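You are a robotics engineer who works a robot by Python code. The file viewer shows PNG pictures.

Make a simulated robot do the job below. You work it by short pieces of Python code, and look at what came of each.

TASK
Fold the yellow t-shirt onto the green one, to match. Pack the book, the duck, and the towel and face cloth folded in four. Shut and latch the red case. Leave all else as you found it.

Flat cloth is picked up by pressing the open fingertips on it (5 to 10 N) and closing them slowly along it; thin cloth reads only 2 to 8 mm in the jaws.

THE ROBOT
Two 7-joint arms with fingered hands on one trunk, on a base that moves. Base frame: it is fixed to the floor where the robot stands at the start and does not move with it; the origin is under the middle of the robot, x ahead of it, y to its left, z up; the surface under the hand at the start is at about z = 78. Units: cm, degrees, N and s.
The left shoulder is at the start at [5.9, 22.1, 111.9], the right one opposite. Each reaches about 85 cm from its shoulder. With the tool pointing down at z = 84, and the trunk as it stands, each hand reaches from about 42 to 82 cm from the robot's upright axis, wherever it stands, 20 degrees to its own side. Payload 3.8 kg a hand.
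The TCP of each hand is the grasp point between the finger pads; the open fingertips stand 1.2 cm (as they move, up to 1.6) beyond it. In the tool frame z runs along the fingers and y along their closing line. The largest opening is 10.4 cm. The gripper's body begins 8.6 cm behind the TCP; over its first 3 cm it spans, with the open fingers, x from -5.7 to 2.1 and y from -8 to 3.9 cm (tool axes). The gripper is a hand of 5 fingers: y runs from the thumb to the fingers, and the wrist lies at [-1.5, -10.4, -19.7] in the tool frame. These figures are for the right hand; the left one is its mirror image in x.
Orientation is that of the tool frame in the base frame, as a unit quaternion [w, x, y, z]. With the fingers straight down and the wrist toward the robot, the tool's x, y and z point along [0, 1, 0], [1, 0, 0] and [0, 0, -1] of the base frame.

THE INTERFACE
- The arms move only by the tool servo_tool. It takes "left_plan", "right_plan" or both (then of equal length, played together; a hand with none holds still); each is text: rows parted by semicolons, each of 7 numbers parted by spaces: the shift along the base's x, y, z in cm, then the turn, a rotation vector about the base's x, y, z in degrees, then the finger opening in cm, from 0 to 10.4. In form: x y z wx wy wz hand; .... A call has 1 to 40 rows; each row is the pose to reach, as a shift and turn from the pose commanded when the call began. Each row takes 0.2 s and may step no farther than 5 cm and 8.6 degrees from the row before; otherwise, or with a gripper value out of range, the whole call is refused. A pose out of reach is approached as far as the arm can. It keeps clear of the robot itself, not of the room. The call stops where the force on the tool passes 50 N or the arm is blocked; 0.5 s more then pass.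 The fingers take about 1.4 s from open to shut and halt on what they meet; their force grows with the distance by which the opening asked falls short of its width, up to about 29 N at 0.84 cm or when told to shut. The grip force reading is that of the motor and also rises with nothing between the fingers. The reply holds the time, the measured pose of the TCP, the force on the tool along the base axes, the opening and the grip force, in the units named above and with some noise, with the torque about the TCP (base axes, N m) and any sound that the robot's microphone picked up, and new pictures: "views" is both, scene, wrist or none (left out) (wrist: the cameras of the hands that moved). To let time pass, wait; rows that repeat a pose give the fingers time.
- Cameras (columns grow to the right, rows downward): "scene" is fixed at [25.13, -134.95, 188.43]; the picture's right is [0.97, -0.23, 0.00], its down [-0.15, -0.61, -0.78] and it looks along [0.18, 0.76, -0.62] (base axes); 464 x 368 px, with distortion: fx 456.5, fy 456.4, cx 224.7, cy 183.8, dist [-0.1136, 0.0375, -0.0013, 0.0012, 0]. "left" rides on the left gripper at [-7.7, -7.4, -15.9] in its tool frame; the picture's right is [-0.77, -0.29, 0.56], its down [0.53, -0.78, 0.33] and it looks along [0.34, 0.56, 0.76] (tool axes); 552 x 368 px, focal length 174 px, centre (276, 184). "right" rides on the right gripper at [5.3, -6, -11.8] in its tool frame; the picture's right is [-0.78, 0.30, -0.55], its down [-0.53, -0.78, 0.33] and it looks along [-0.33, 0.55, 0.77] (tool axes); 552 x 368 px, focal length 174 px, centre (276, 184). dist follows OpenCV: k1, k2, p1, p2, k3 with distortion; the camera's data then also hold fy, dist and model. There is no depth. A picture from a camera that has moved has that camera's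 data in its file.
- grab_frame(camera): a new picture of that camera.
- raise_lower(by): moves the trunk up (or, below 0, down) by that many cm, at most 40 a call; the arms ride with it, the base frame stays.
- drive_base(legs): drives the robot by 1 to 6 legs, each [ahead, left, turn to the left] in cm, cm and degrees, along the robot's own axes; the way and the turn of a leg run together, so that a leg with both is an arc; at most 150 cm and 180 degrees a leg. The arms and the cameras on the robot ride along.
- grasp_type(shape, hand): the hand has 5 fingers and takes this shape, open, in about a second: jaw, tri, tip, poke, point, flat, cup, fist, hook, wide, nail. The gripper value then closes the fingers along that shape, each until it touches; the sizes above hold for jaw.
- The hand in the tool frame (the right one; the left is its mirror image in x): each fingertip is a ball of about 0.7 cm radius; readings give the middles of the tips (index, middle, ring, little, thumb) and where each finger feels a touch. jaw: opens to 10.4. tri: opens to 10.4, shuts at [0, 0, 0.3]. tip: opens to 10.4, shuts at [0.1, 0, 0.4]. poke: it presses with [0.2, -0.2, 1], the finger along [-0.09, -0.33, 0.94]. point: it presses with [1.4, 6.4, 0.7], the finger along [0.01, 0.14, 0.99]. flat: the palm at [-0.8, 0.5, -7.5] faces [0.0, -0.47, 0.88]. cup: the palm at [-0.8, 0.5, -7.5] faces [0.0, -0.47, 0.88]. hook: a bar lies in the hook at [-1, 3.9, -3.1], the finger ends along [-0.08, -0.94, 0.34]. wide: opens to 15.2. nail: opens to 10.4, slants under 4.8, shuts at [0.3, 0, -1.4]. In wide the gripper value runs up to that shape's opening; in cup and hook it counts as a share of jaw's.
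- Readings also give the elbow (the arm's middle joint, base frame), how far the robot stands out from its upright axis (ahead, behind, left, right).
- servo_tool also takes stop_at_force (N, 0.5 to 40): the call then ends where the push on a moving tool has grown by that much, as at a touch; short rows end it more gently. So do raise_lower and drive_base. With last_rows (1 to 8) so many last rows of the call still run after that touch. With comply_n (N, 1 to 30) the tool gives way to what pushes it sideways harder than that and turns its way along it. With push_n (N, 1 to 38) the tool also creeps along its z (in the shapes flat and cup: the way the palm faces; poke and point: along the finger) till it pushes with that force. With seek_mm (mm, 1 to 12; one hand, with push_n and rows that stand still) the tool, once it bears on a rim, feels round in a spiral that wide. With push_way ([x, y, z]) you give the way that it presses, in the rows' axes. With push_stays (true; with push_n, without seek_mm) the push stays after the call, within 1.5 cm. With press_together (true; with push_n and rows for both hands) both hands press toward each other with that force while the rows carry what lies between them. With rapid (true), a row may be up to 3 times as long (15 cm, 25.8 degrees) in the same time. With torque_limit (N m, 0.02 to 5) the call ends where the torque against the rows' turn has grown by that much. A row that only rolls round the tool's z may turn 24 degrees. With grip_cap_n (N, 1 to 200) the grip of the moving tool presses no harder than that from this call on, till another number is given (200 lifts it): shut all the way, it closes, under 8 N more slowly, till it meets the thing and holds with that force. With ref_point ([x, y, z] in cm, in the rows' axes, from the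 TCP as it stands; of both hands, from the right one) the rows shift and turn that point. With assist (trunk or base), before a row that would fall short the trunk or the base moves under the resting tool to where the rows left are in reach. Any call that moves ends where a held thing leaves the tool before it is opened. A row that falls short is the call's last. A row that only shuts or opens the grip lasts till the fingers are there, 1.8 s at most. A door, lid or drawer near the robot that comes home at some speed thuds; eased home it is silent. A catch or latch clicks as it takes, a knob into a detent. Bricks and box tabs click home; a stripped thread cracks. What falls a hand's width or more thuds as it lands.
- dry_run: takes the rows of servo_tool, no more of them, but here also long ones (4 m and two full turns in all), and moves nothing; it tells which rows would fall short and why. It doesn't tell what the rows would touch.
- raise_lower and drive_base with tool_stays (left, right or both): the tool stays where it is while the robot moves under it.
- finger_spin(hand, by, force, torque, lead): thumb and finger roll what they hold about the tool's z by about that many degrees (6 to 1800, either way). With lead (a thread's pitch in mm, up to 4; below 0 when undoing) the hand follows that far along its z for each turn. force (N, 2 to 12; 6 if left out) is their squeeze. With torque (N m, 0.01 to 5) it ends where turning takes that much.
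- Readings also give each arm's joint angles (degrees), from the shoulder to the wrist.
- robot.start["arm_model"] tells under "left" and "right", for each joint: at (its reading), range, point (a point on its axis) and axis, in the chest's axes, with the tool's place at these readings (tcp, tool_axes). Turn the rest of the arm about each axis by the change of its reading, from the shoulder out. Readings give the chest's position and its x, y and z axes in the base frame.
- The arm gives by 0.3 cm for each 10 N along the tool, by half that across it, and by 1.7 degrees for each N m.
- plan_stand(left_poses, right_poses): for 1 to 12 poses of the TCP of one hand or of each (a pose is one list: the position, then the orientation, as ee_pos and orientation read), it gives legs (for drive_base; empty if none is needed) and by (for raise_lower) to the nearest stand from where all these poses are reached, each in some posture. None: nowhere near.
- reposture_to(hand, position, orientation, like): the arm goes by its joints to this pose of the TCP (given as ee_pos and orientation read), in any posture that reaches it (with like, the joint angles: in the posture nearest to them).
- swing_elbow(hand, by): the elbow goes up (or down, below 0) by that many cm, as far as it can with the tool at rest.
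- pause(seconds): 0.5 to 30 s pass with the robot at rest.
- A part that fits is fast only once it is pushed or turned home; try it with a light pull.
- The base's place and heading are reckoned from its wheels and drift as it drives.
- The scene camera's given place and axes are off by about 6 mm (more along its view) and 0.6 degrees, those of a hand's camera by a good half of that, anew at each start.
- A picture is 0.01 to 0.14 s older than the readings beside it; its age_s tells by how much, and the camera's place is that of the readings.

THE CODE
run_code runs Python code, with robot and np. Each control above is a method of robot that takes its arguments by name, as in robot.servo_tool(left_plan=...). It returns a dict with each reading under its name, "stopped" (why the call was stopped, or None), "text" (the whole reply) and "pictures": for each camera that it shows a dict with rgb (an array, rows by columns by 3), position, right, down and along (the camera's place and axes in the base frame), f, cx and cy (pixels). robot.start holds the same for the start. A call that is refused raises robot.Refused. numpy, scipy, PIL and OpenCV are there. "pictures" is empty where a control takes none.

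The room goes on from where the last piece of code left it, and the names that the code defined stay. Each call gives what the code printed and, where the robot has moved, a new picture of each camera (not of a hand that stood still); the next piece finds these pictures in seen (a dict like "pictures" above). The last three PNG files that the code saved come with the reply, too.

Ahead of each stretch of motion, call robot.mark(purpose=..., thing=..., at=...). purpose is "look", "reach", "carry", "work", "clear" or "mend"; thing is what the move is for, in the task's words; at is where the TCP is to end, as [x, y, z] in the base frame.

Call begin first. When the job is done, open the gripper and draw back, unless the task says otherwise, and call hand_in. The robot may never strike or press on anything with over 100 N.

Request:
begin()

```text
The code runs in /workdir/runs/start0.
time_s: 0.0
left_ee_pos: [41.9, 43.65, 93.42]
left_orientation: [-0.002, 0.708, 0.706, -0.002]
left_force: [0.0, 0.0, 0.0]
left_torque: [0.0, 0.0, 0.0]
left_width: 10.35
left_grasp_force: 0.0
left_shape: jaw
left_fingertips: [[-0.58, 5.84, 0.37], [1.1, 5.9, 0.4], [2.8, 6.04, -0.01], [4.23, 5.68, -1.88], [0.02, -5.88, 0.19]]
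left_joint angles: [3.9, 44.6, 37.1, 124.0, 55.6, -96.0, 2.0]
left_elbow: [6.19, 43.9, 92.31]
right_ee_pos: [59.8, 3.84, 95.03]
right_orientation: [0.001, 0.706, 0.708, -0.004]
right_force: [0.0, 0.0, 0.0]
right_torque: [0.0, 0.0, 0.0]
right_width: 10.35
right_grasp_force: 0.2
right_shape: jaw
right_fingertips: [[0.62, 5.74, 0.27], [-1.14, 5.89, 0.36], [-2.74, 5.89, -0.03], [-4.33, 5.72, -1.88], [0.02, -5.88, 0.18]]
right_joint angles: [89.0, 13.2, -71.7, 84.2, -136.2, 88.9, -116.6]
right_elbow: [34.71, -26.01, 107.41]
trunk travel left (down, up): [-20.0, 25.6]
robot x, y, heading: [0.08, -0.19, -0.3]
stands out: [68.0, 32.0, 50.0, 33.0]
chest position: [2.01, 0.01, 112.61]
chest axes: [[0.9851, 0.0, -0.1722], [0.0, 1.0, -0.0001], [0.1722, 0.0001, 0.9851]]
at 0 s; pictures: scene, right, left
```

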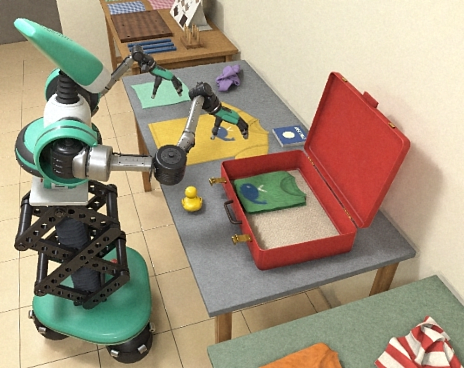

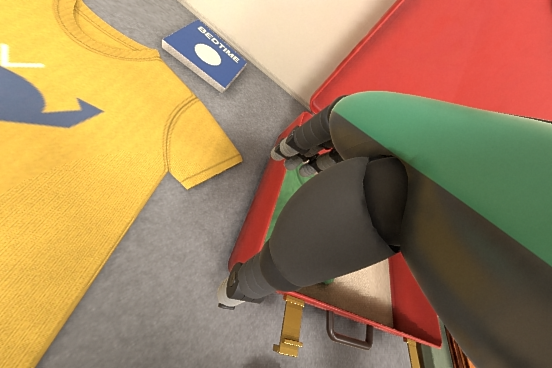

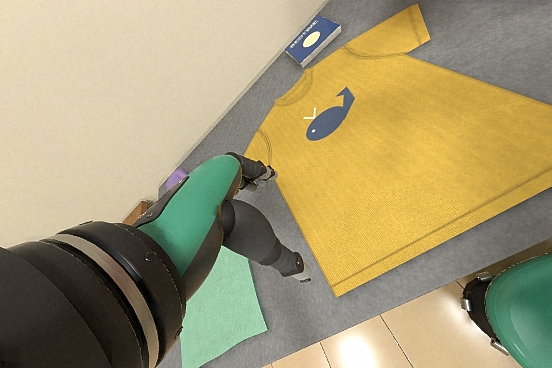

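```python
import numpy as np, cv2
from PIL import Image
print(robot.start.keys())
print(robot.start['text'])
for k,v in robot.start['pictures'].items():
    print(k,{a:(b if a!='rgb' else b.shape) for a,b in v.items()})
print(robot.start['arm_model'])
def up(img,name,box=None,s=3):
    im=Image.fromarray(img)
    if box: im=im.crop(box)
    im=im.resize((int(im.width*s),int(im.height*s)),Image.LANCZOS); im.save(name)
S0=robot.start['pictures']
up(S0['scene']['rgb'],'s.png',s=3)
up(S0['left']['rgb'],'l.png',s=2.5)
up(S0['right']['rgb'],'r.png',s=2.5)
```

```text
dict_keys(['stopped', 'text', 'time_s', 'left_ee_pos', 'left_orientation', 'left_force', 'left_torque', 'left_width', 'left_grasp_force', 'left_shape', 'left_fingertips', 'left_joint angles', 'left_elbow', 'right_ee_pos', 'right_orientation', 'right_force', 'right_torque', 'right_width', 'right_grasp_force', 'right_shape', 'right_fingertips', 'right_joint angles', 'right_elbow', 'trunk travel left (down, up)', 'robot x, y, heading', 'stands out', 'chest position', 'chest axes', 'pictures', 'arm_model'])
time_s: 0.0
left_ee_pos: [41.9, 43.65, 93.42]
left_orientation: [-0.002, 0.708, 0.706, -0.002]
left_force: [0.0, 0.0, 0.0]
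left_torque: [0.0, 0.0, 0.0]
left_width: 10.35
left_grasp_force: 0.0
left_shape: jaw
left_fingertips: [[-0.58, 5.84, 0.37], [1.1, 5.9, 0.4], [2.8, 6.04, -0.01], [4.23, 5.68, -1.88], [0.02, -5.88, 0.19]]
left_joint angles: [3.9, 44.6, 37.1, 124.0, 55.6, -96.0, 2.0]
left_elbow: [6.19, 43.9, 92.31]
right_ee_pos: [59.8, 3.84, 95.03]
right_orientation: [0.001, 0.706, 0.708, -0.004]
right_force: [0.0, 0.0, 0.0]
right_torque: [0.0, 0.0, 0.0]
right_width: 10.35
right_grasp_force: 0.2
right_shape: jaw
right_fingertips: [[0.62, 5.74, 0.27], [-1.14, 5.89, 0.36], [-2.74, 5.89, -0.03], [-4.33, 5.72, -1.88], [0.02, -5.88, 0.18]]
right_joint angles: [89.0, 13.2, -71.7, 84.2, -136.2, 88.9, -116.6]
right_elbow: [34.71, -26.01, 107.41]
trunk travel left (down, up): [-20.0, 25.6]
robot x, y, heading: [0.08, -0.19, -0.3]
stands out: [68.0, 32.0, 50.0, 33.0]
chest position: [2.01, 0.01, 112.61]
chest axes: [[0.9851, 0.0, -0.1722], [0.0, 1.0, -0.0001], [0.1722, 0.0001, 0.9851]]
scene {'position': array([  25.13, -134.95,  188.43]), 'right': array([ 0.9722, -0.2341,  0.    ]), 'down': array([-0.1459, -0.606 , -0.782 ]), 'along': array([ 0.1831,  0.7603, -0.6233]), 'f': 456.5, 'cx': 224.7, 'cy': 183.8, 'fy': 456.4, 'dist': array([-0.1136,  0.0375, -0.0013,  0.0012,  0.    ]), 'model': 'radial', 'age_s': 0.076, 'rgb': (368, 464, 3)}
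right {'position': array([ 53.82,   9.16, 106.87]), 'right': array([ 0.3023, -0.7755,  0.5543]), 'down': array([-0.7811, -0.5348, -0.3222]), 'along': array([ 0.5463, -0.3356, -0.7674]), 'f': 173.8, 'cx': 276.0, 'cy': 184.0, 'age_s': 0.085, 'rgb': (368, 552, 3)}
left {'position': array([ 34.54,  35.96, 109.43]), 'right': array([-0.2963, -0.7741, -0.5594]), 'down': array([-0.7778,  0.5355, -0.329 ]), 'along': array([ 0.5543,  0.3376, -0.7609]), 'f': 173.8, 'cx': 276.0, 'cy': 184.0, 'age_s': 0.084, 'rgb': (368, 552, 3)}
{'left': {'at': [3.92, 44.59, 37.13, 123.97, 55.64, -95.99, 2.01], 'range': [[-66.0, 170.0], [-23.0, 147.0], [-147.0, 147.0], [2.0, 144.0], [-164.0, 164.0], [-115.0, 115.0], [-172.0, 172.0]], 'point': [[3.97, 15.19, 0.02], [3.97, 22.1, 0.02], [4.39, 28.25, -6.2], [7.66, 43.87, -19.31], [15.43, 45.93, -11.94], [28.99, 45.13, 5.75], [32.99, 45.13, 1.96]], 'axis': [[0.0, -1.0, -0.0001], [0.9976, 0.0, 0.0686], [-0.0488, -0.7021, 0.7104], [0.6406, -0.5677, -0.517], [-0.6082, 0.0358, -0.793], [-0.0252, -0.9994, -0.0257], [-0.7256, 0.0006, 0.6881]], 'slides': [False, False, False, False, False, False, False], 'tcp': [42.56, 43.62, -11.98], 'tool_axes': [[0.0011, 1.0, 0.0003], [0.9862, -0.0011, 0.1654], [0.1654, 0.0001, -0.9862]]}, 'right': {'at': [88.99, 13.18, -71.69, 84.15, -136.17, 88.95, -116.64], 'range': [[-66.0, 170.0], [-23.0, 147.0], [-147.0, 147.0], [2.0, 144.0], [-164.0, 164.0], [-115.0, 115.0], [-172.0, 172.0]], 'point': [[3.97, -15.22, 0.02], [3.97, -22.12, 0.02], [12.5, -24.12, -0.13], [33.05, -26.05, 0.44], [39.21, -17.59, 3.53], [46.34, 2.4, 10.38], [50.34, 2.38, 6.6]], 'axis': [[0.0, -1.0, -0.0001], [-0.0173, 0.0001, -0.9999], [0.9735, -0.228, -0.0169], [-0.0552, -0.3061, 0.9504], [0.3199, 0.8963, 0.3072], [-0.6152, 0.4431, -0.6521], [0.7263, -0.0031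, -0.6873]], 'slides': [False, False, False, False, False, False, False], 'tcp': [59.92, 3.81, -7.34], 'tool_axes': [[-0.0018, 1.0, -0.0065], [0.9861, 0.0029, 0.1664], [0.1664, -0.0061, -0.986]]}}
at 0 s; pictures: s.png, l.png, r.png
```

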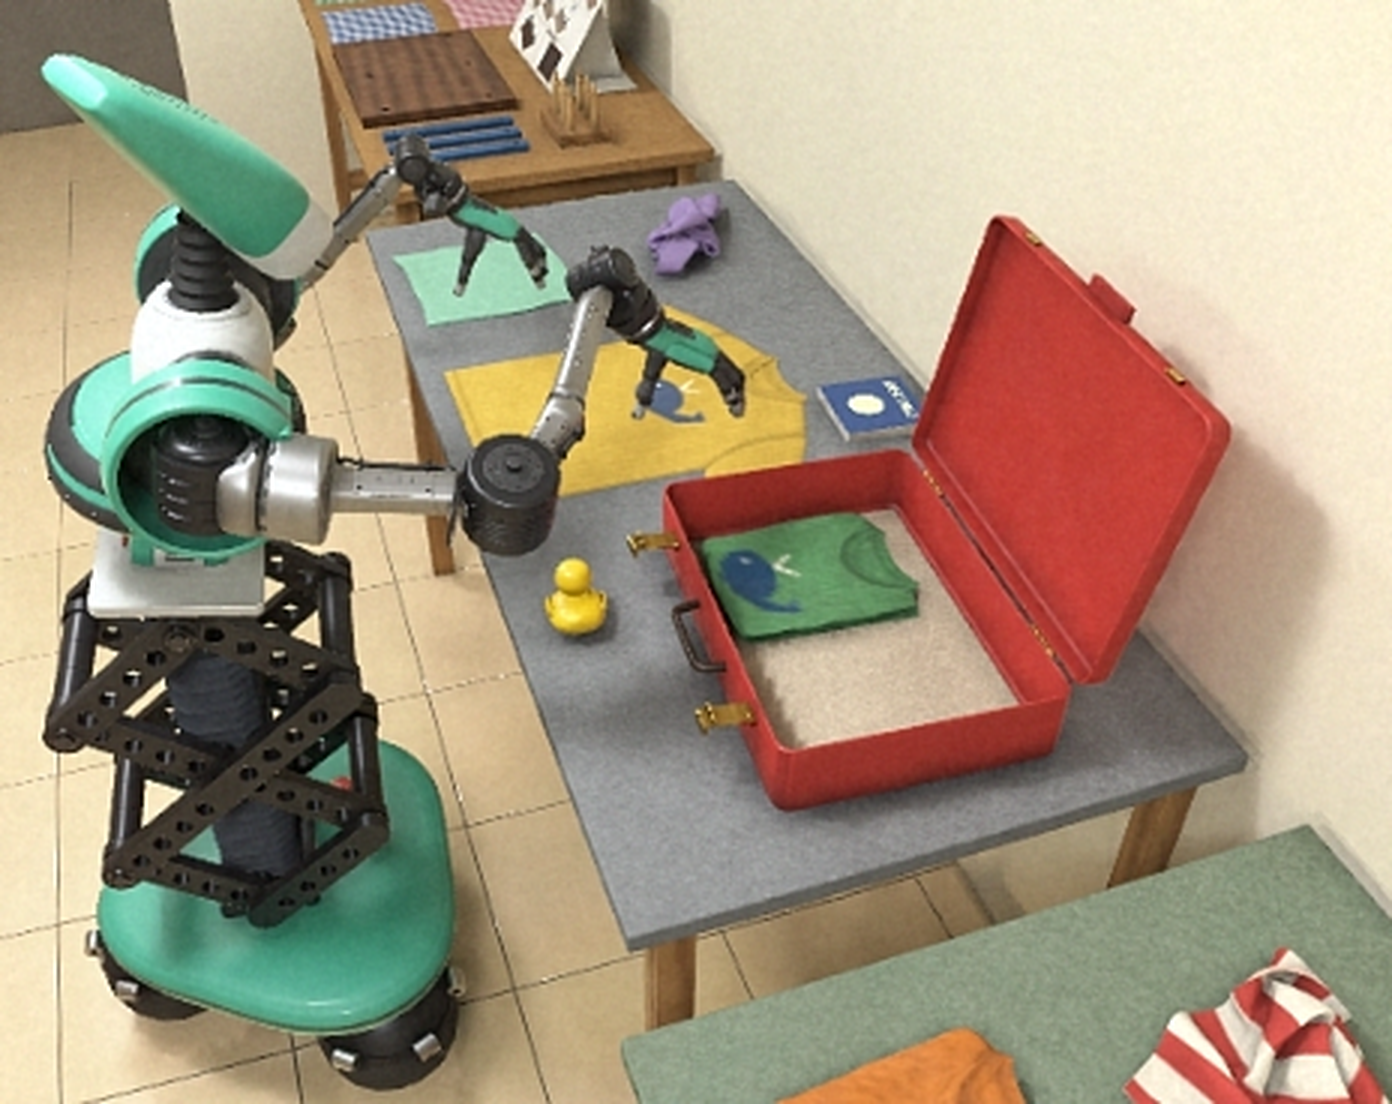

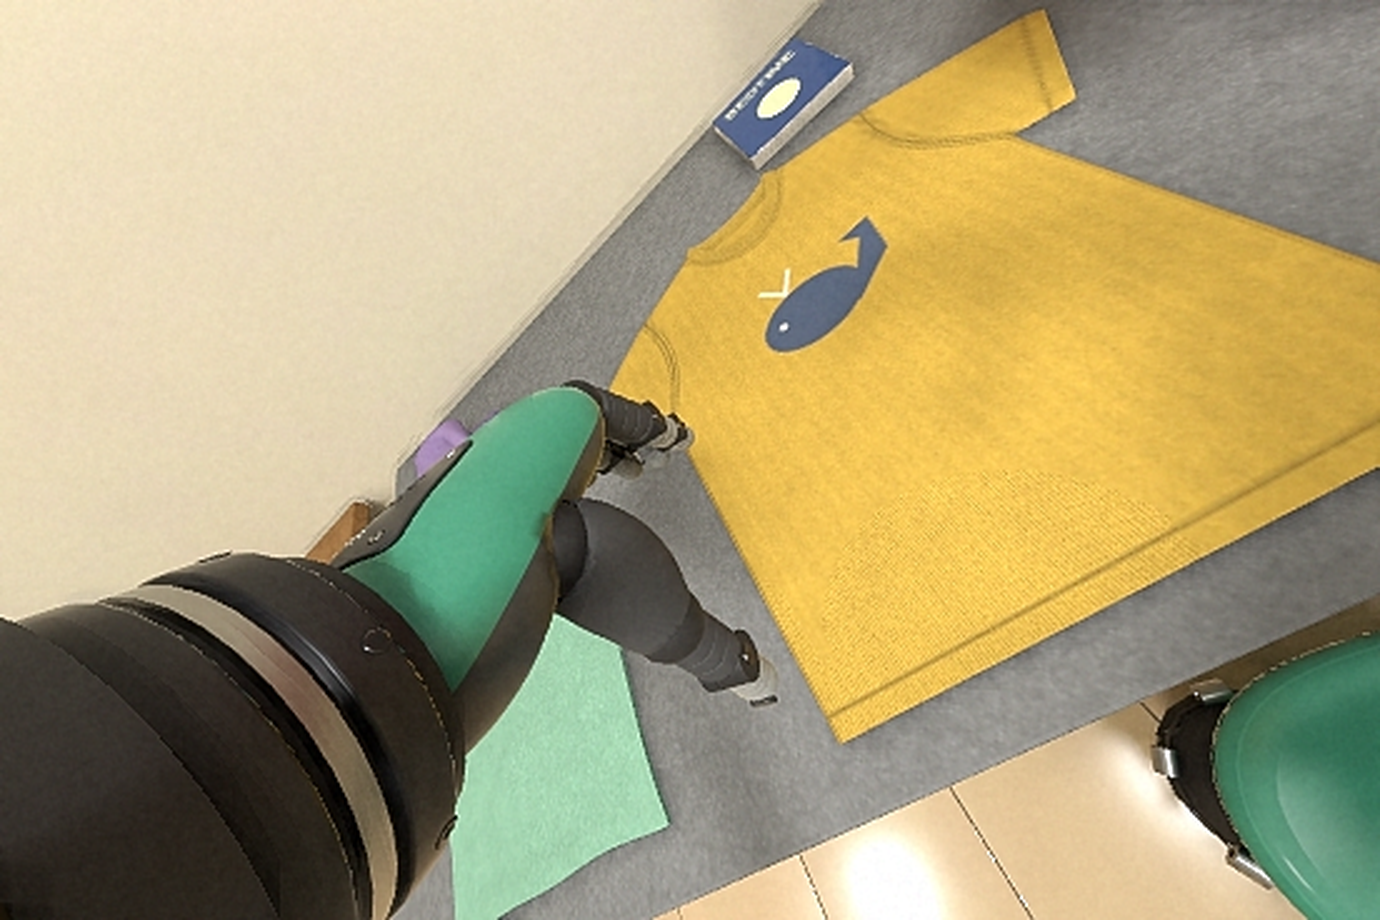

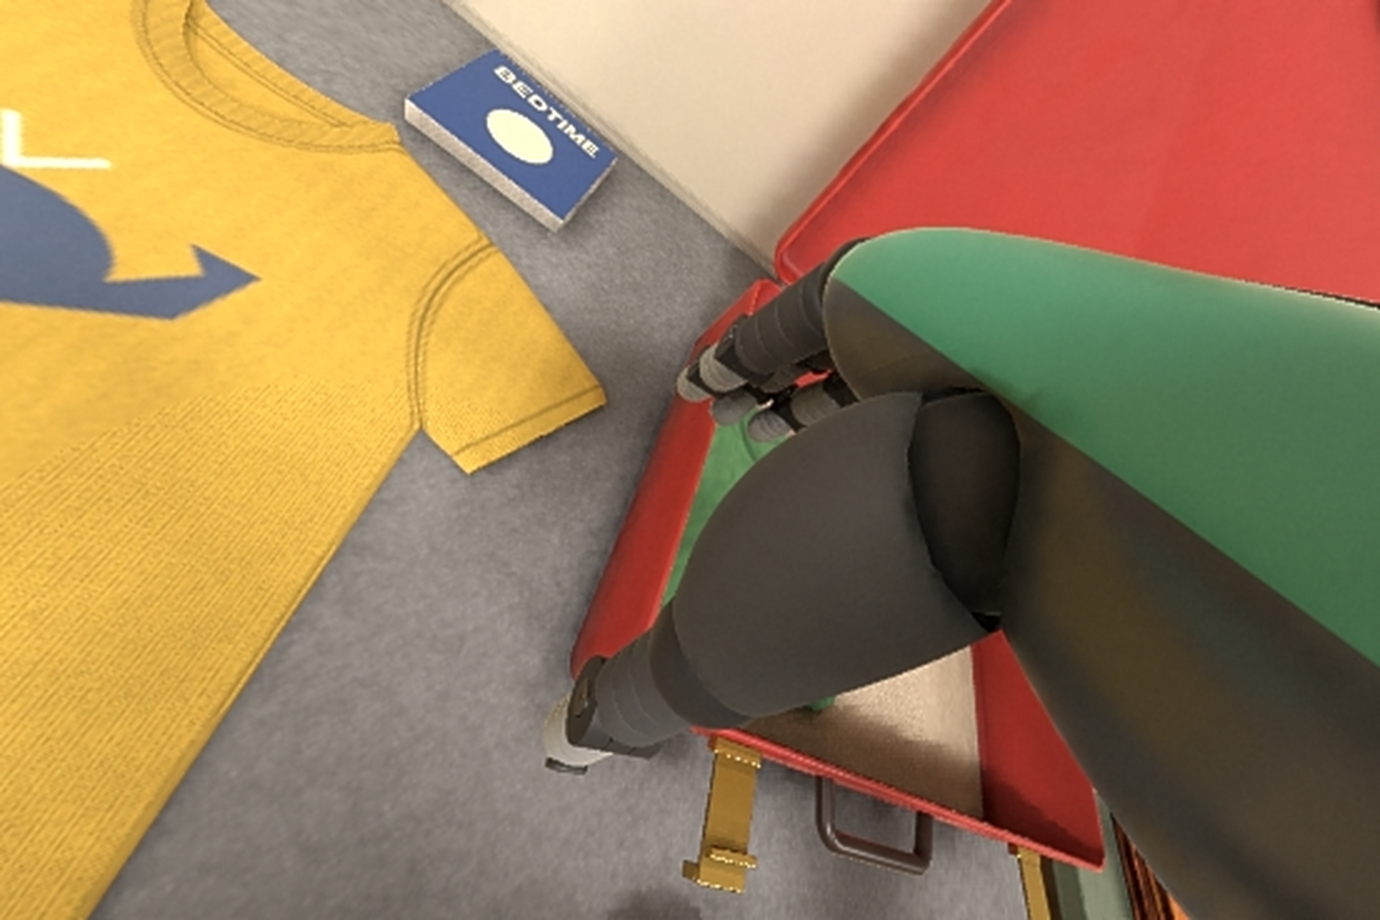

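```python
from scipy.spatial.transform import Rotation as Rot
from PIL import ImageDraw
def proj(c,P):
    P=np.asarray(P,float); d=P-np.array(c['position'])
    z=d@np.array(c['along']); x=d@np.array(c['right'])/z; y=d@np.array(c['down'])/z
    if 'dist' in c and c['dist'] is not None:
        k1,k2,p1,p2,k3=c['dist']; r2=x*x+y*y; g=1+k1*r2+k2*r2**2+k3*r2**3
        x,y=x*g+2*p1*x*y+p2*(r2+2*x*x), y*g+p1*(r2+2*y*y)+2*p2*x*y
    u=c['f']*x+c['cx']; v=c.get('fy',c['f'])*y+c['cy']
    u=np.where(z>0,u,-1e4); v=np.where(z>0,v,-1e4)
    return np.stack([u,v],-1)
def ray(c,u,v):
    x=(u-c['cx'])/c['f']; y=(v-c['cy'])/c.get('fy',c['f'])
    if 'dist' in c and c['dist'] is not None:
        x,y=cv2.undistortPoints(np.array([[[x,y]]],float),np.eye(3),np.array(c['dist']))[0,0]
    d=np.array(c['along'])+x*np.array(c['right'])+y*np.array(c['down'])
    return d/np.linalg.norm(d)
def hit(c,u,v,z):
    d=ray(c,u,v); p=np.array(c['position']); return p+d*(z-p[2])/d[2]
def tri(obs):
    A=np.zeros((3,3));b=np.zeros(3)
    for c,u,v in obs:
        d=ray(c,u,v);M=np.eye(3)-np.outer(d,d);A+=M;b+=M@np.array(c['position'])
    P=np.linalg.solve(A,b)
    return P,[float(np.linalg.norm(np.cross(P-np.array(c['position']),ray(c,u,v)))) for c,u,v in obs]
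def ortho(c,z,xr,yr,s=8,name=None,grid=5):
    # picture: up = +x, left = +y
    xs=np.arange(xr[1],xr[0],-1/s); ys=np.arange(yr[1],yr[0],-1/s)
    X,Y=np.meshgrid(xs,ys,indexing='ij'); P=np.stack([X,Y,np.full_like(X,z)],-1)
    uv=proj(c,P).astype(np.float32)
    im=cv2.remap(c['rgb'],uv[...,0],uv[...,1],cv2.INTER_CUBIC)
    I=Image.fromarray(im); D=ImageDraw.Draw(I,'RGBA')
    if grid:
        for x in np.arange(np.ceil(xr[0]/grid)*grid,xr[1],grid):
            r=(xr[1]-x)*s; D.line([(0,r),(I.width,r)],fill=(0,0,0,90 if x%10==0 else 40)); D.text((2,r-10),str(int(x)),fill=(255,0,255,255))
        for y in np.arange(np.ceil(yr[0]/grid)*grid,yr[1],grid):
            r=(yr[1]-y)*s; D.line([(r,0),(r,I.height)],fill=(0,0,0,90 if y%10==0 else 40)); D.text((r+2,2),str(int(y)),fill=(255,0,255,255))
    if name: I.save(name)
    return I
def avg(cam,n=6):
    ps=[robot.grab_frame(camera=cam)['pictures'][cam] for _ in range(n)]
    c=dict(ps[-1]); c['rgb']=np.mean([p['rgb'].astype(float) for p in ps],0).round().astype(np.uint8); return c
sc0=avg('scene',8); l0=avg('left',3); r0=avg('right',3)
ortho(sc0,78,(15,115),(-80,100),8,'o1.png')
ortho(l0,78,(15,115),(-30,100),9,'o2.png')
ortho(r0,78,(15,115),(-60,50),9,'o3.png')
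```

```text
at 0 s; pictures: o1.png, o2.png, o3.png
```

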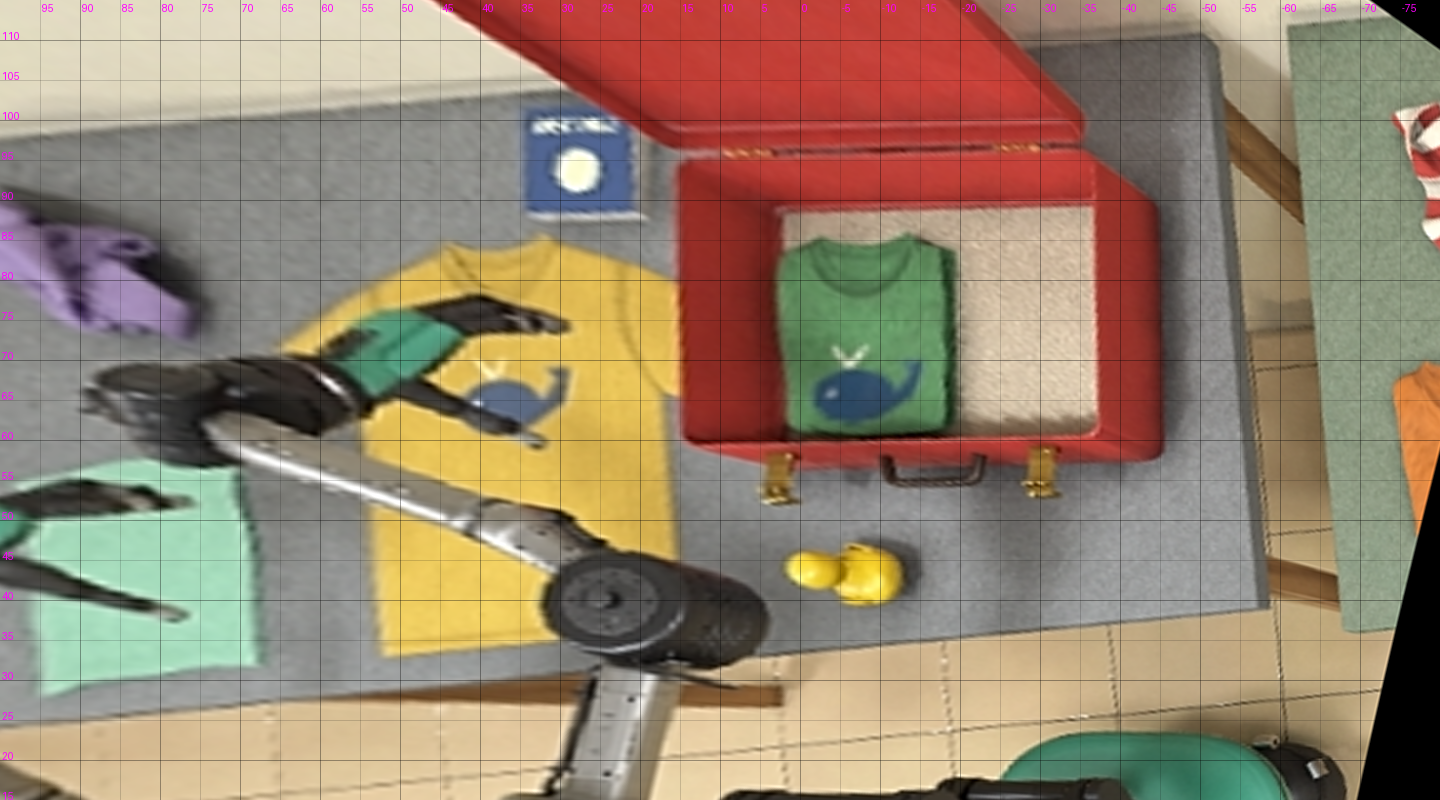

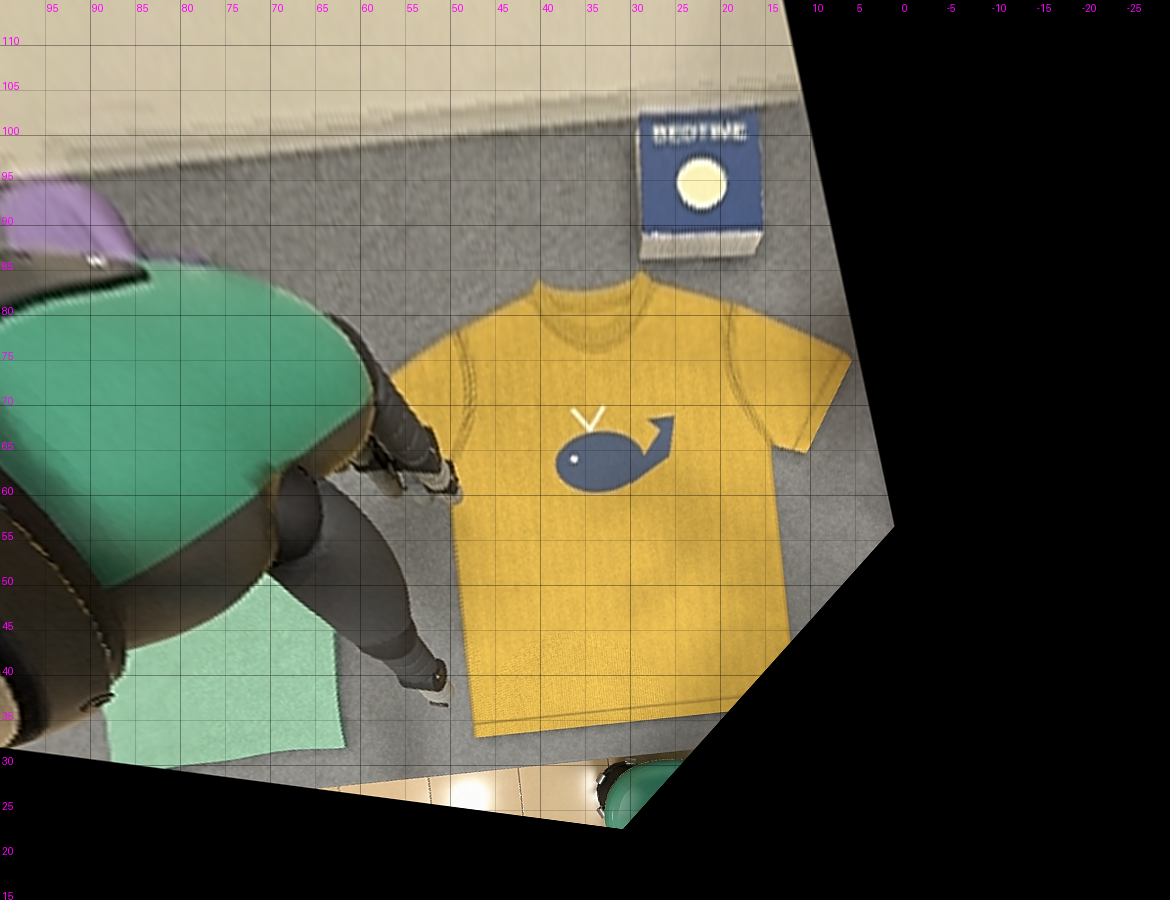

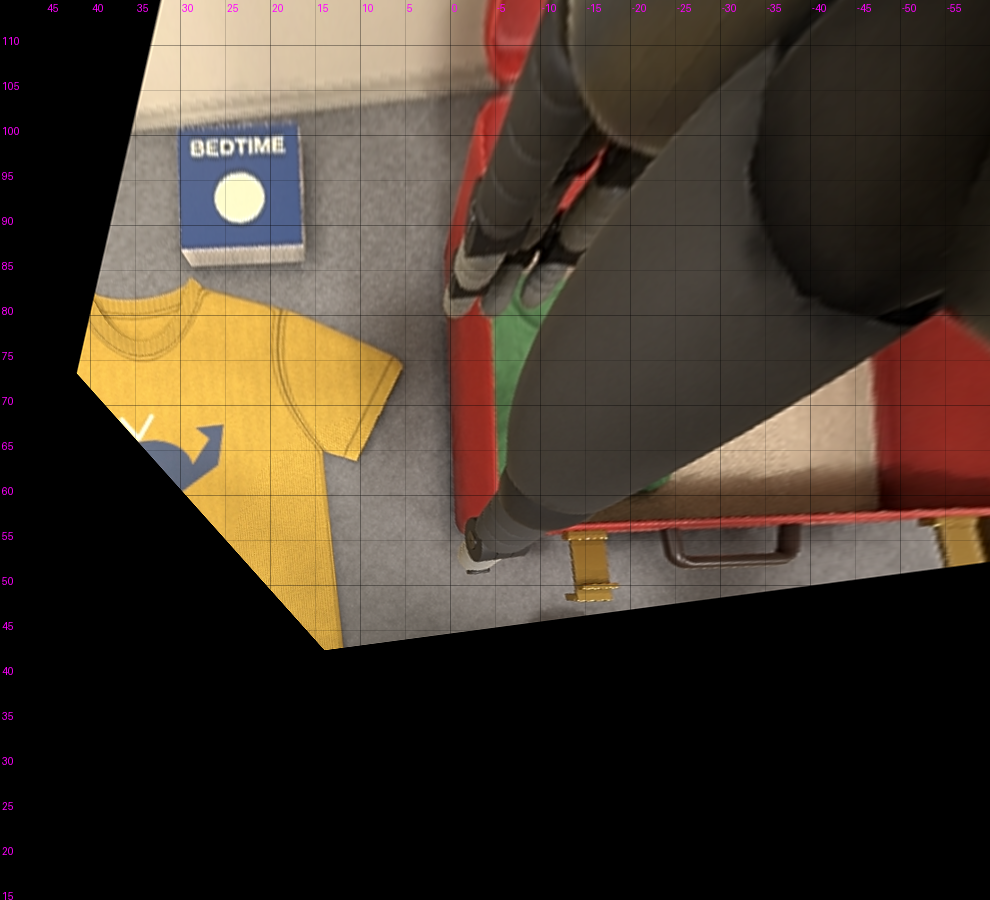

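```python
sc0=avg('scene',16)
up(sc0['rgb'],'a.png',(110,45,330,190),6)
up(sc0['rgb'],'b.png',(170,60,430,290),5)
up(sc0['rgb'],'c.png',(80,0,260,90),7)
```

```text
at 0 s; pictures: a.png, b.png, c.png
```

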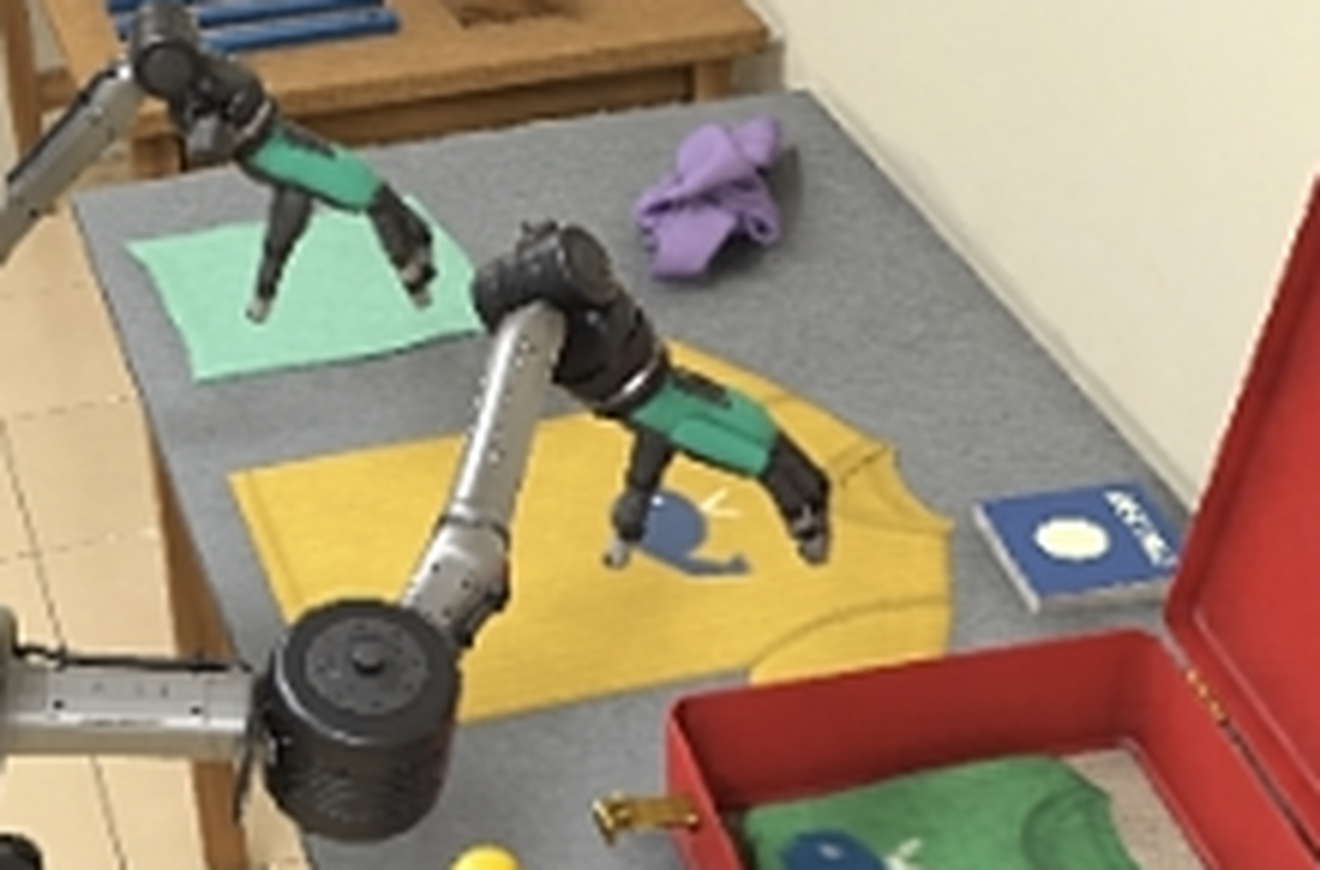

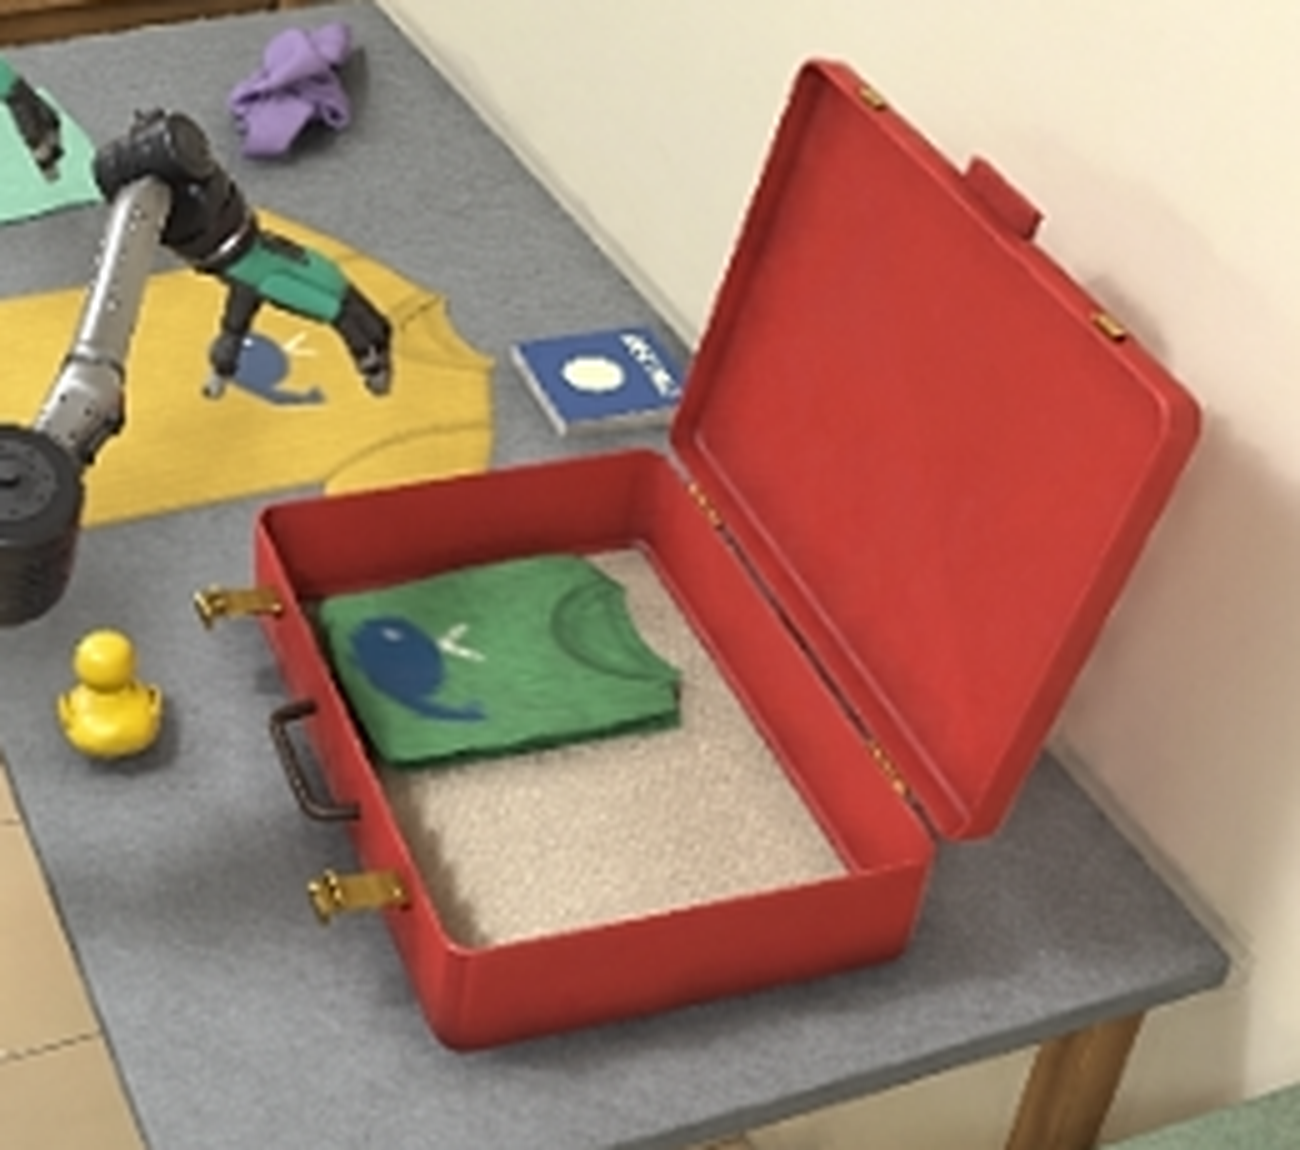

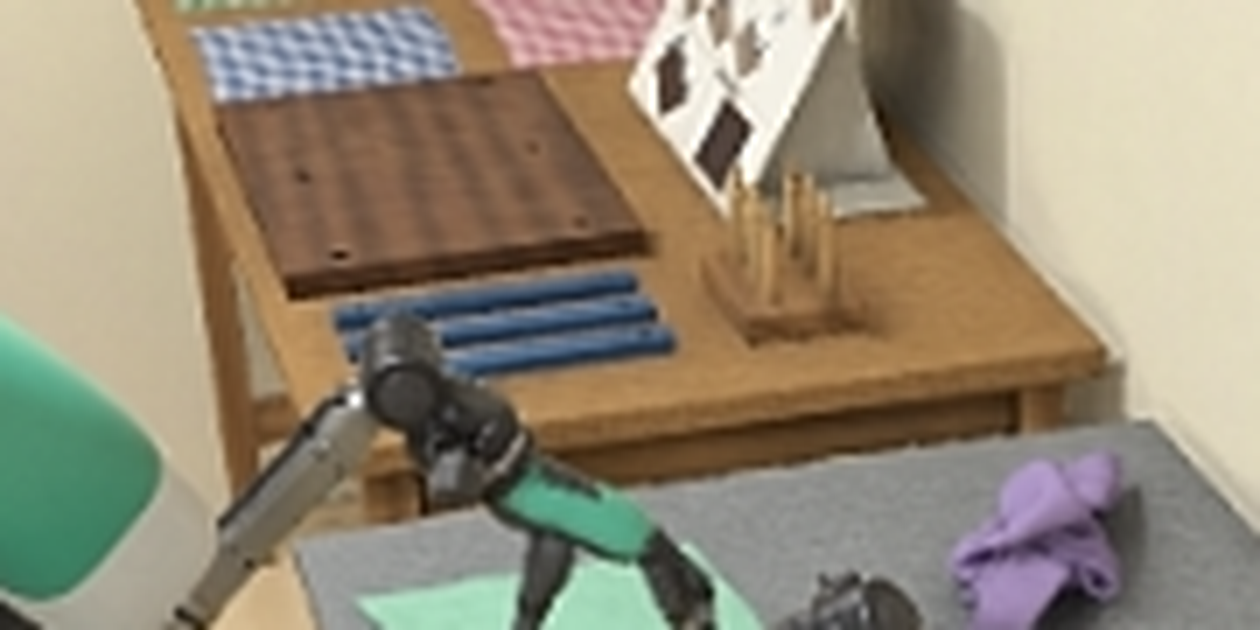

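```python
from scipy.optimize import least_squares
Lp={'colR':(770,171),'colL':(690,249),'tail':(866,217),'tail2':(838,240),'tail3':(887,246),'sl1':(1045,9),'sl2':(1075,97),'pit':(1015,135),'hemL':(842,743),'mint':(668,825),'b1':(752,158),'b2':(853,62),'b4':(713,122),'spout':(786,294)}
Rp={'colR':(395,126),'tail':(260,279),'tail2':(190,244),'tail3':(178,318),'sl1':(606,400),'sl2':(469,473),'pit':(422,428),'b1':(406,98),'b2':(563,220),'b3':(616,157),'b4':(497,48),'spout':(12,162)}
Sp={'colL':(890,445),'colR':(952,522),'hemL':(229,475),'mint':(196,381),'tail':(749,572),'tail2':(738,553),'b1':(977,503),'b2':(1037,598),'b4':(1138,483),'spout':(702,511)}
for k in Lp:
    if k in Rp:
        print(k,*[np.round(a,2) for a in tri([(l0,*np.array(Lp[k])/2.5-.5),(r0,*np.array(Rp[k])/2.5-.5)])])
def toolR(q): return Rot.from_quat([q[1],q[2],q[3],q[0]]).as_matrix()
st=robot.start
for h in ('left','right'):
    R=toolR(st[h+'_orientation']); 
    for i in (0,4):
        P=np.array(st[h+'_ee_pos'])+R@np.array(st[h+'_fingertips'][i]); print(h,i,P,(proj(sc0,P)+.5-[110,45])*6)
```

```text
colR [83.55 28.26 78.58] [0.01 0.01]
tail [67.92 25.24 78.41] [0.3 0.3]
tail2 [67.45 28.14 78.72] [0.36 0.36]
tail3 [63.73 25.77 78.33] [0.25 0.25]
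sl1 [74.64  5.47 78.09] [0.12 0.12]
sl2 [64.11 10.62 78.37] [0.37 0.37]
pit [65.18 14.26 78.04] [0.27 0.27]
b1 [85.65 28.9  79.7 ] [0.2 0.2]
b2 [86.34 16.12 79.52] [0.09 0.09]
b4 [98.46 29.27 79.62] [0.15 0.15]
spout [66.31 34.33 78.63] [0.28 0.28]
left 0 [47.73614912 43.05348494 93.01696988] [421.4773253 334.8109591]
left 4 [36.01909926 43.68663494 93.26326987] [260.1678495  346.63585037]
right 0 [65.53701924  4.47422214 94.73121487] [797.06757218 563.23596288]
right 4 [53.91925761  3.84218026 94.87487364] [618.36531583 590.67042415]
at 0 s; pictures: none, as the robot has not moved
```

```python
def adj(c,p):
    R=Rot.from_rotvec(np.radians(p[3:6])).as_matrix(); d=dict(c)
    d['position']=np.array(c['position'])+p[:3]
    for k in('right','down','along'): d[k]=R@np.array(c[k])
    return d
keys=sorted(set(Lp)|set(Rp)|set(Sp))
init=[]
for k in keys:
    z=79.7 if k[0]=='b' else 78.4
    P=hit(l0,*np.array(Lp[k])/2.5-.5,z) if k in Lp else hit(r0,*np.array(Rp[k])/2.5-.5,z)
    init+=list(P[:2])
tips=[((36.02,43.69,93.26),(257,312)),((53.92,3.84,94.87),(614,556))]
def res(p):
    S=adj(sc0,p[:6]);L=adj(l0,p[6:12]);Rr=adj(r0,p[12:18]);zt,zb=p[18:20];r=[]
    for i,k in enumerate(keys):
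        P=np.array([*p[20+2*i:22+2*i],zb if k[0]=='b' else zt])
        if k in Lp:r+=list((proj(L,P)-(np.array(Lp[k])/2.5-.5))/.8)
        if k in Rp:r+=list((proj(Rr,P)-(np.array(Rp[k])/2.5-.5))/.8)
        if k in Sp:r+=list((proj(S,P)-(np.array(Sp[k])/6+[110,45]-.5))/.6)
    for P,uv in tips:r+=list((proj(S,P)-(np.array(uv)/6+[110,45]-.5))/1.)
    r+=list(p[:3]/.7)+list(p[3:6]/.6)+list(p[6:9]/.4)+list(p[9:12]/.35)+list(p[12:15]/.4)+list(p[15:18]/.35)+[(zt-78.3)/.6]
    return np.array(r)
sol=least_squares(res,np.r_[np.zeros(18),78.4,79.7,init]);p=sol.x
print(np.round(p[:20],2),np.abs(sol.fun).max())
for i,k in enumerate(keys):print(k,np.round(p[20+2*i:22+2*i],1))
SC=p[:6].copy()
def scene(n=8): return adj(avg('scene',n),SC)
s0=adj(sc0,SC)
ortho(s0,78.3,(15,115),(-65,115),8,'o1.png')
ortho(s0,89,(45,110),(-60,15),14,'o2.png')
```

```text
[ 1.100e-01 -7.000e-02 -3.000e-01 -6.200e-01 -2.700e-01  2.400e-01
 -3.400e-01 -1.200e-01  1.200e-01 -1.100e-01  9.000e-02  9.000e-02
  4.500e-01 -4.000e-02 -1.600e-01 -3.000e-02 -6.000e-02 -4.300e-01
  7.806e+01  7.919e+01] 1.3331707087941425
b1 [86.5 28.7]
b2 [86.9 15.8]
b3 [99.3 16.3]
b4 [99.4 29. ]
colL [83.2 40. ]
colR [84.5 28.2]
hemL [32.7 47. ]
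mint [31.6 61.7]
pit [65.4 14. ]
sl1 [74.8  5.2]
sl2 [64.4 10.3]
spout [66.9 34.3]
tail [68.3 25. ]
tail2 [68. 28.]
tail3 [64.1 25.5]
at 0 s; pictures: o1.png, o2.png
```

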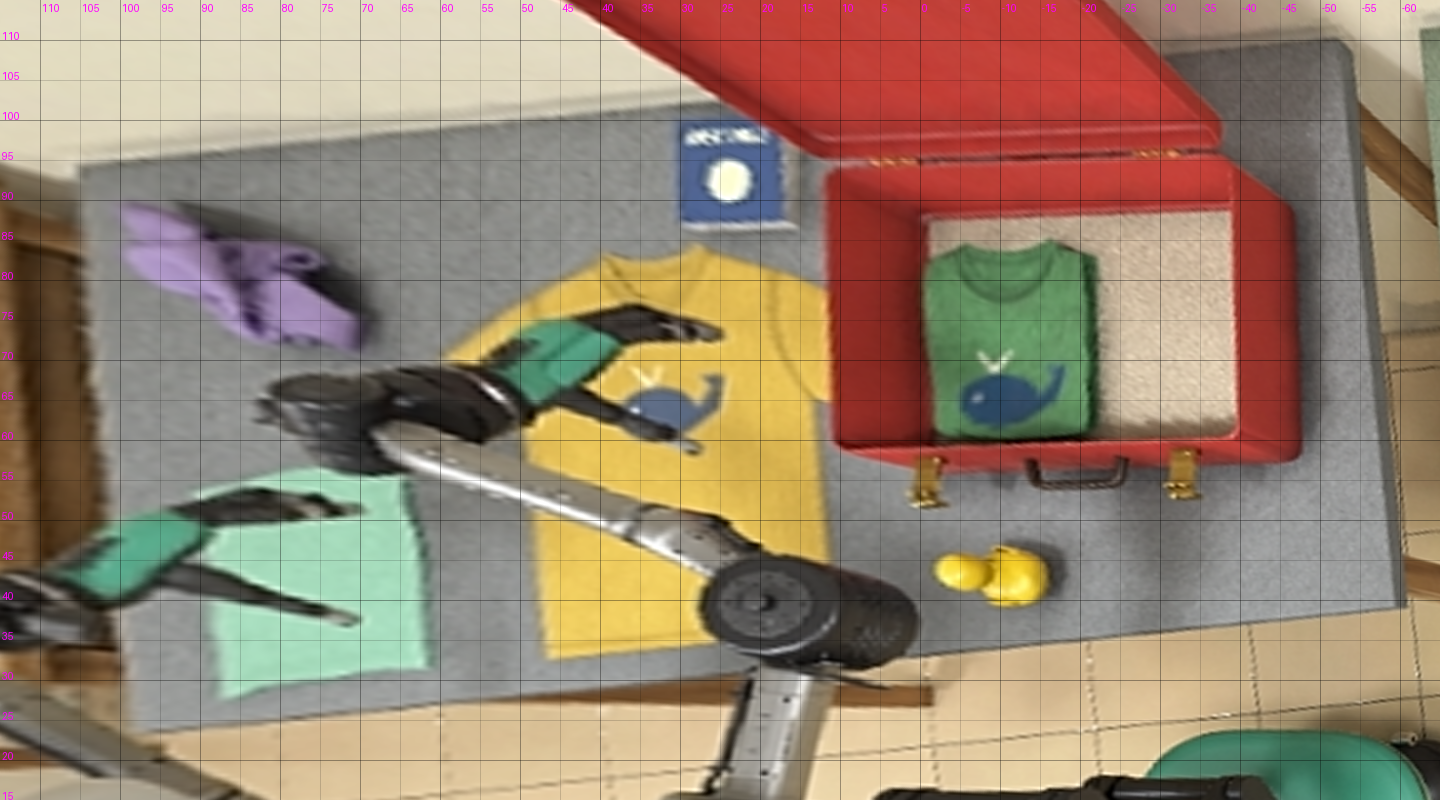

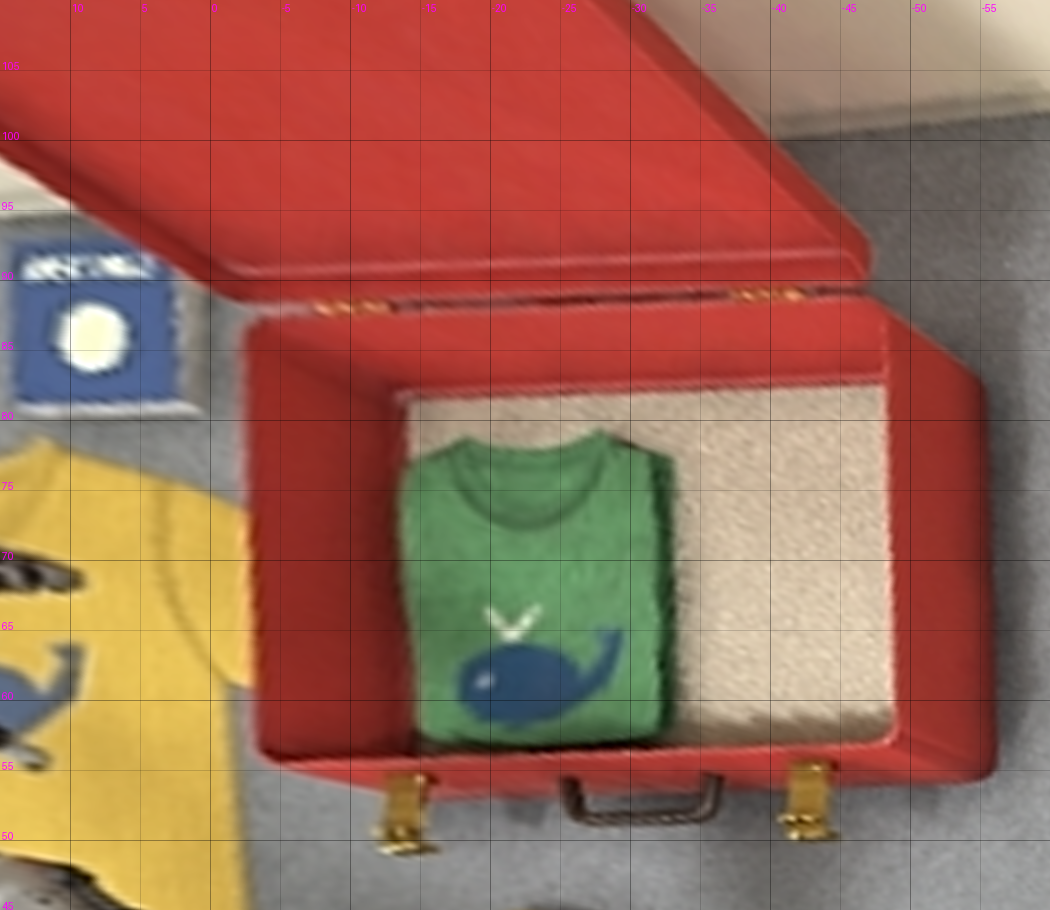

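```python
import time
print([a for a in dir(robot) if not a.startswith('_')])
ortho(s0,80.2,(52,95),(-30,5),24,'o1.png',grid=5)
ortho(s0,88.3,(45,95),(-55,5),18,'o2.png',grid=5)
ortho(s0,80,(55,100),(60,110),20,'o3.png',grid=5)
for k,(u,v) in {'rimNR':(460,953),'botNR':(458,1050),'rimFR':(930,855),'botFR':(908,950),'rimNL':(258,512),'rimFL':(662,452)}.items():
    print(k,[np.round(hit(s0,u/5+170-.5,v/5+60-.5,z),1) for z in ((88,88.5,89) if k[0]=='r' else (78,))])
```

```text
['Refused', 'start']
rimNR [array([ 57.7, -48. ,  88. ]), array([ 57.6, -48.4,  88.5]), array([ 57.4, -48.9,  89. ])]
botNR [array([ 58.5, -47.1,  78. ])]
rimFR [array([ 88.8, -46.9,  88. ]), array([ 88.5, -47.3,  88.5]), array([ 88.2, -47.8,  89. ])]
botFR [array([ 89.8, -45.9,  78. ])]
rimNL [array([55.9, -2.5, 88. ]), array([55.8, -3.1, 88.5]), array([55.6, -3.8, 89. ])]
rimFL [array([88. , -1.7, 88. ]), array([87.7, -2.4, 88.5]), array([87.4, -3.1, 89. ])]
at 0 s; pictures: o1.png, o2.png, o3.png
```

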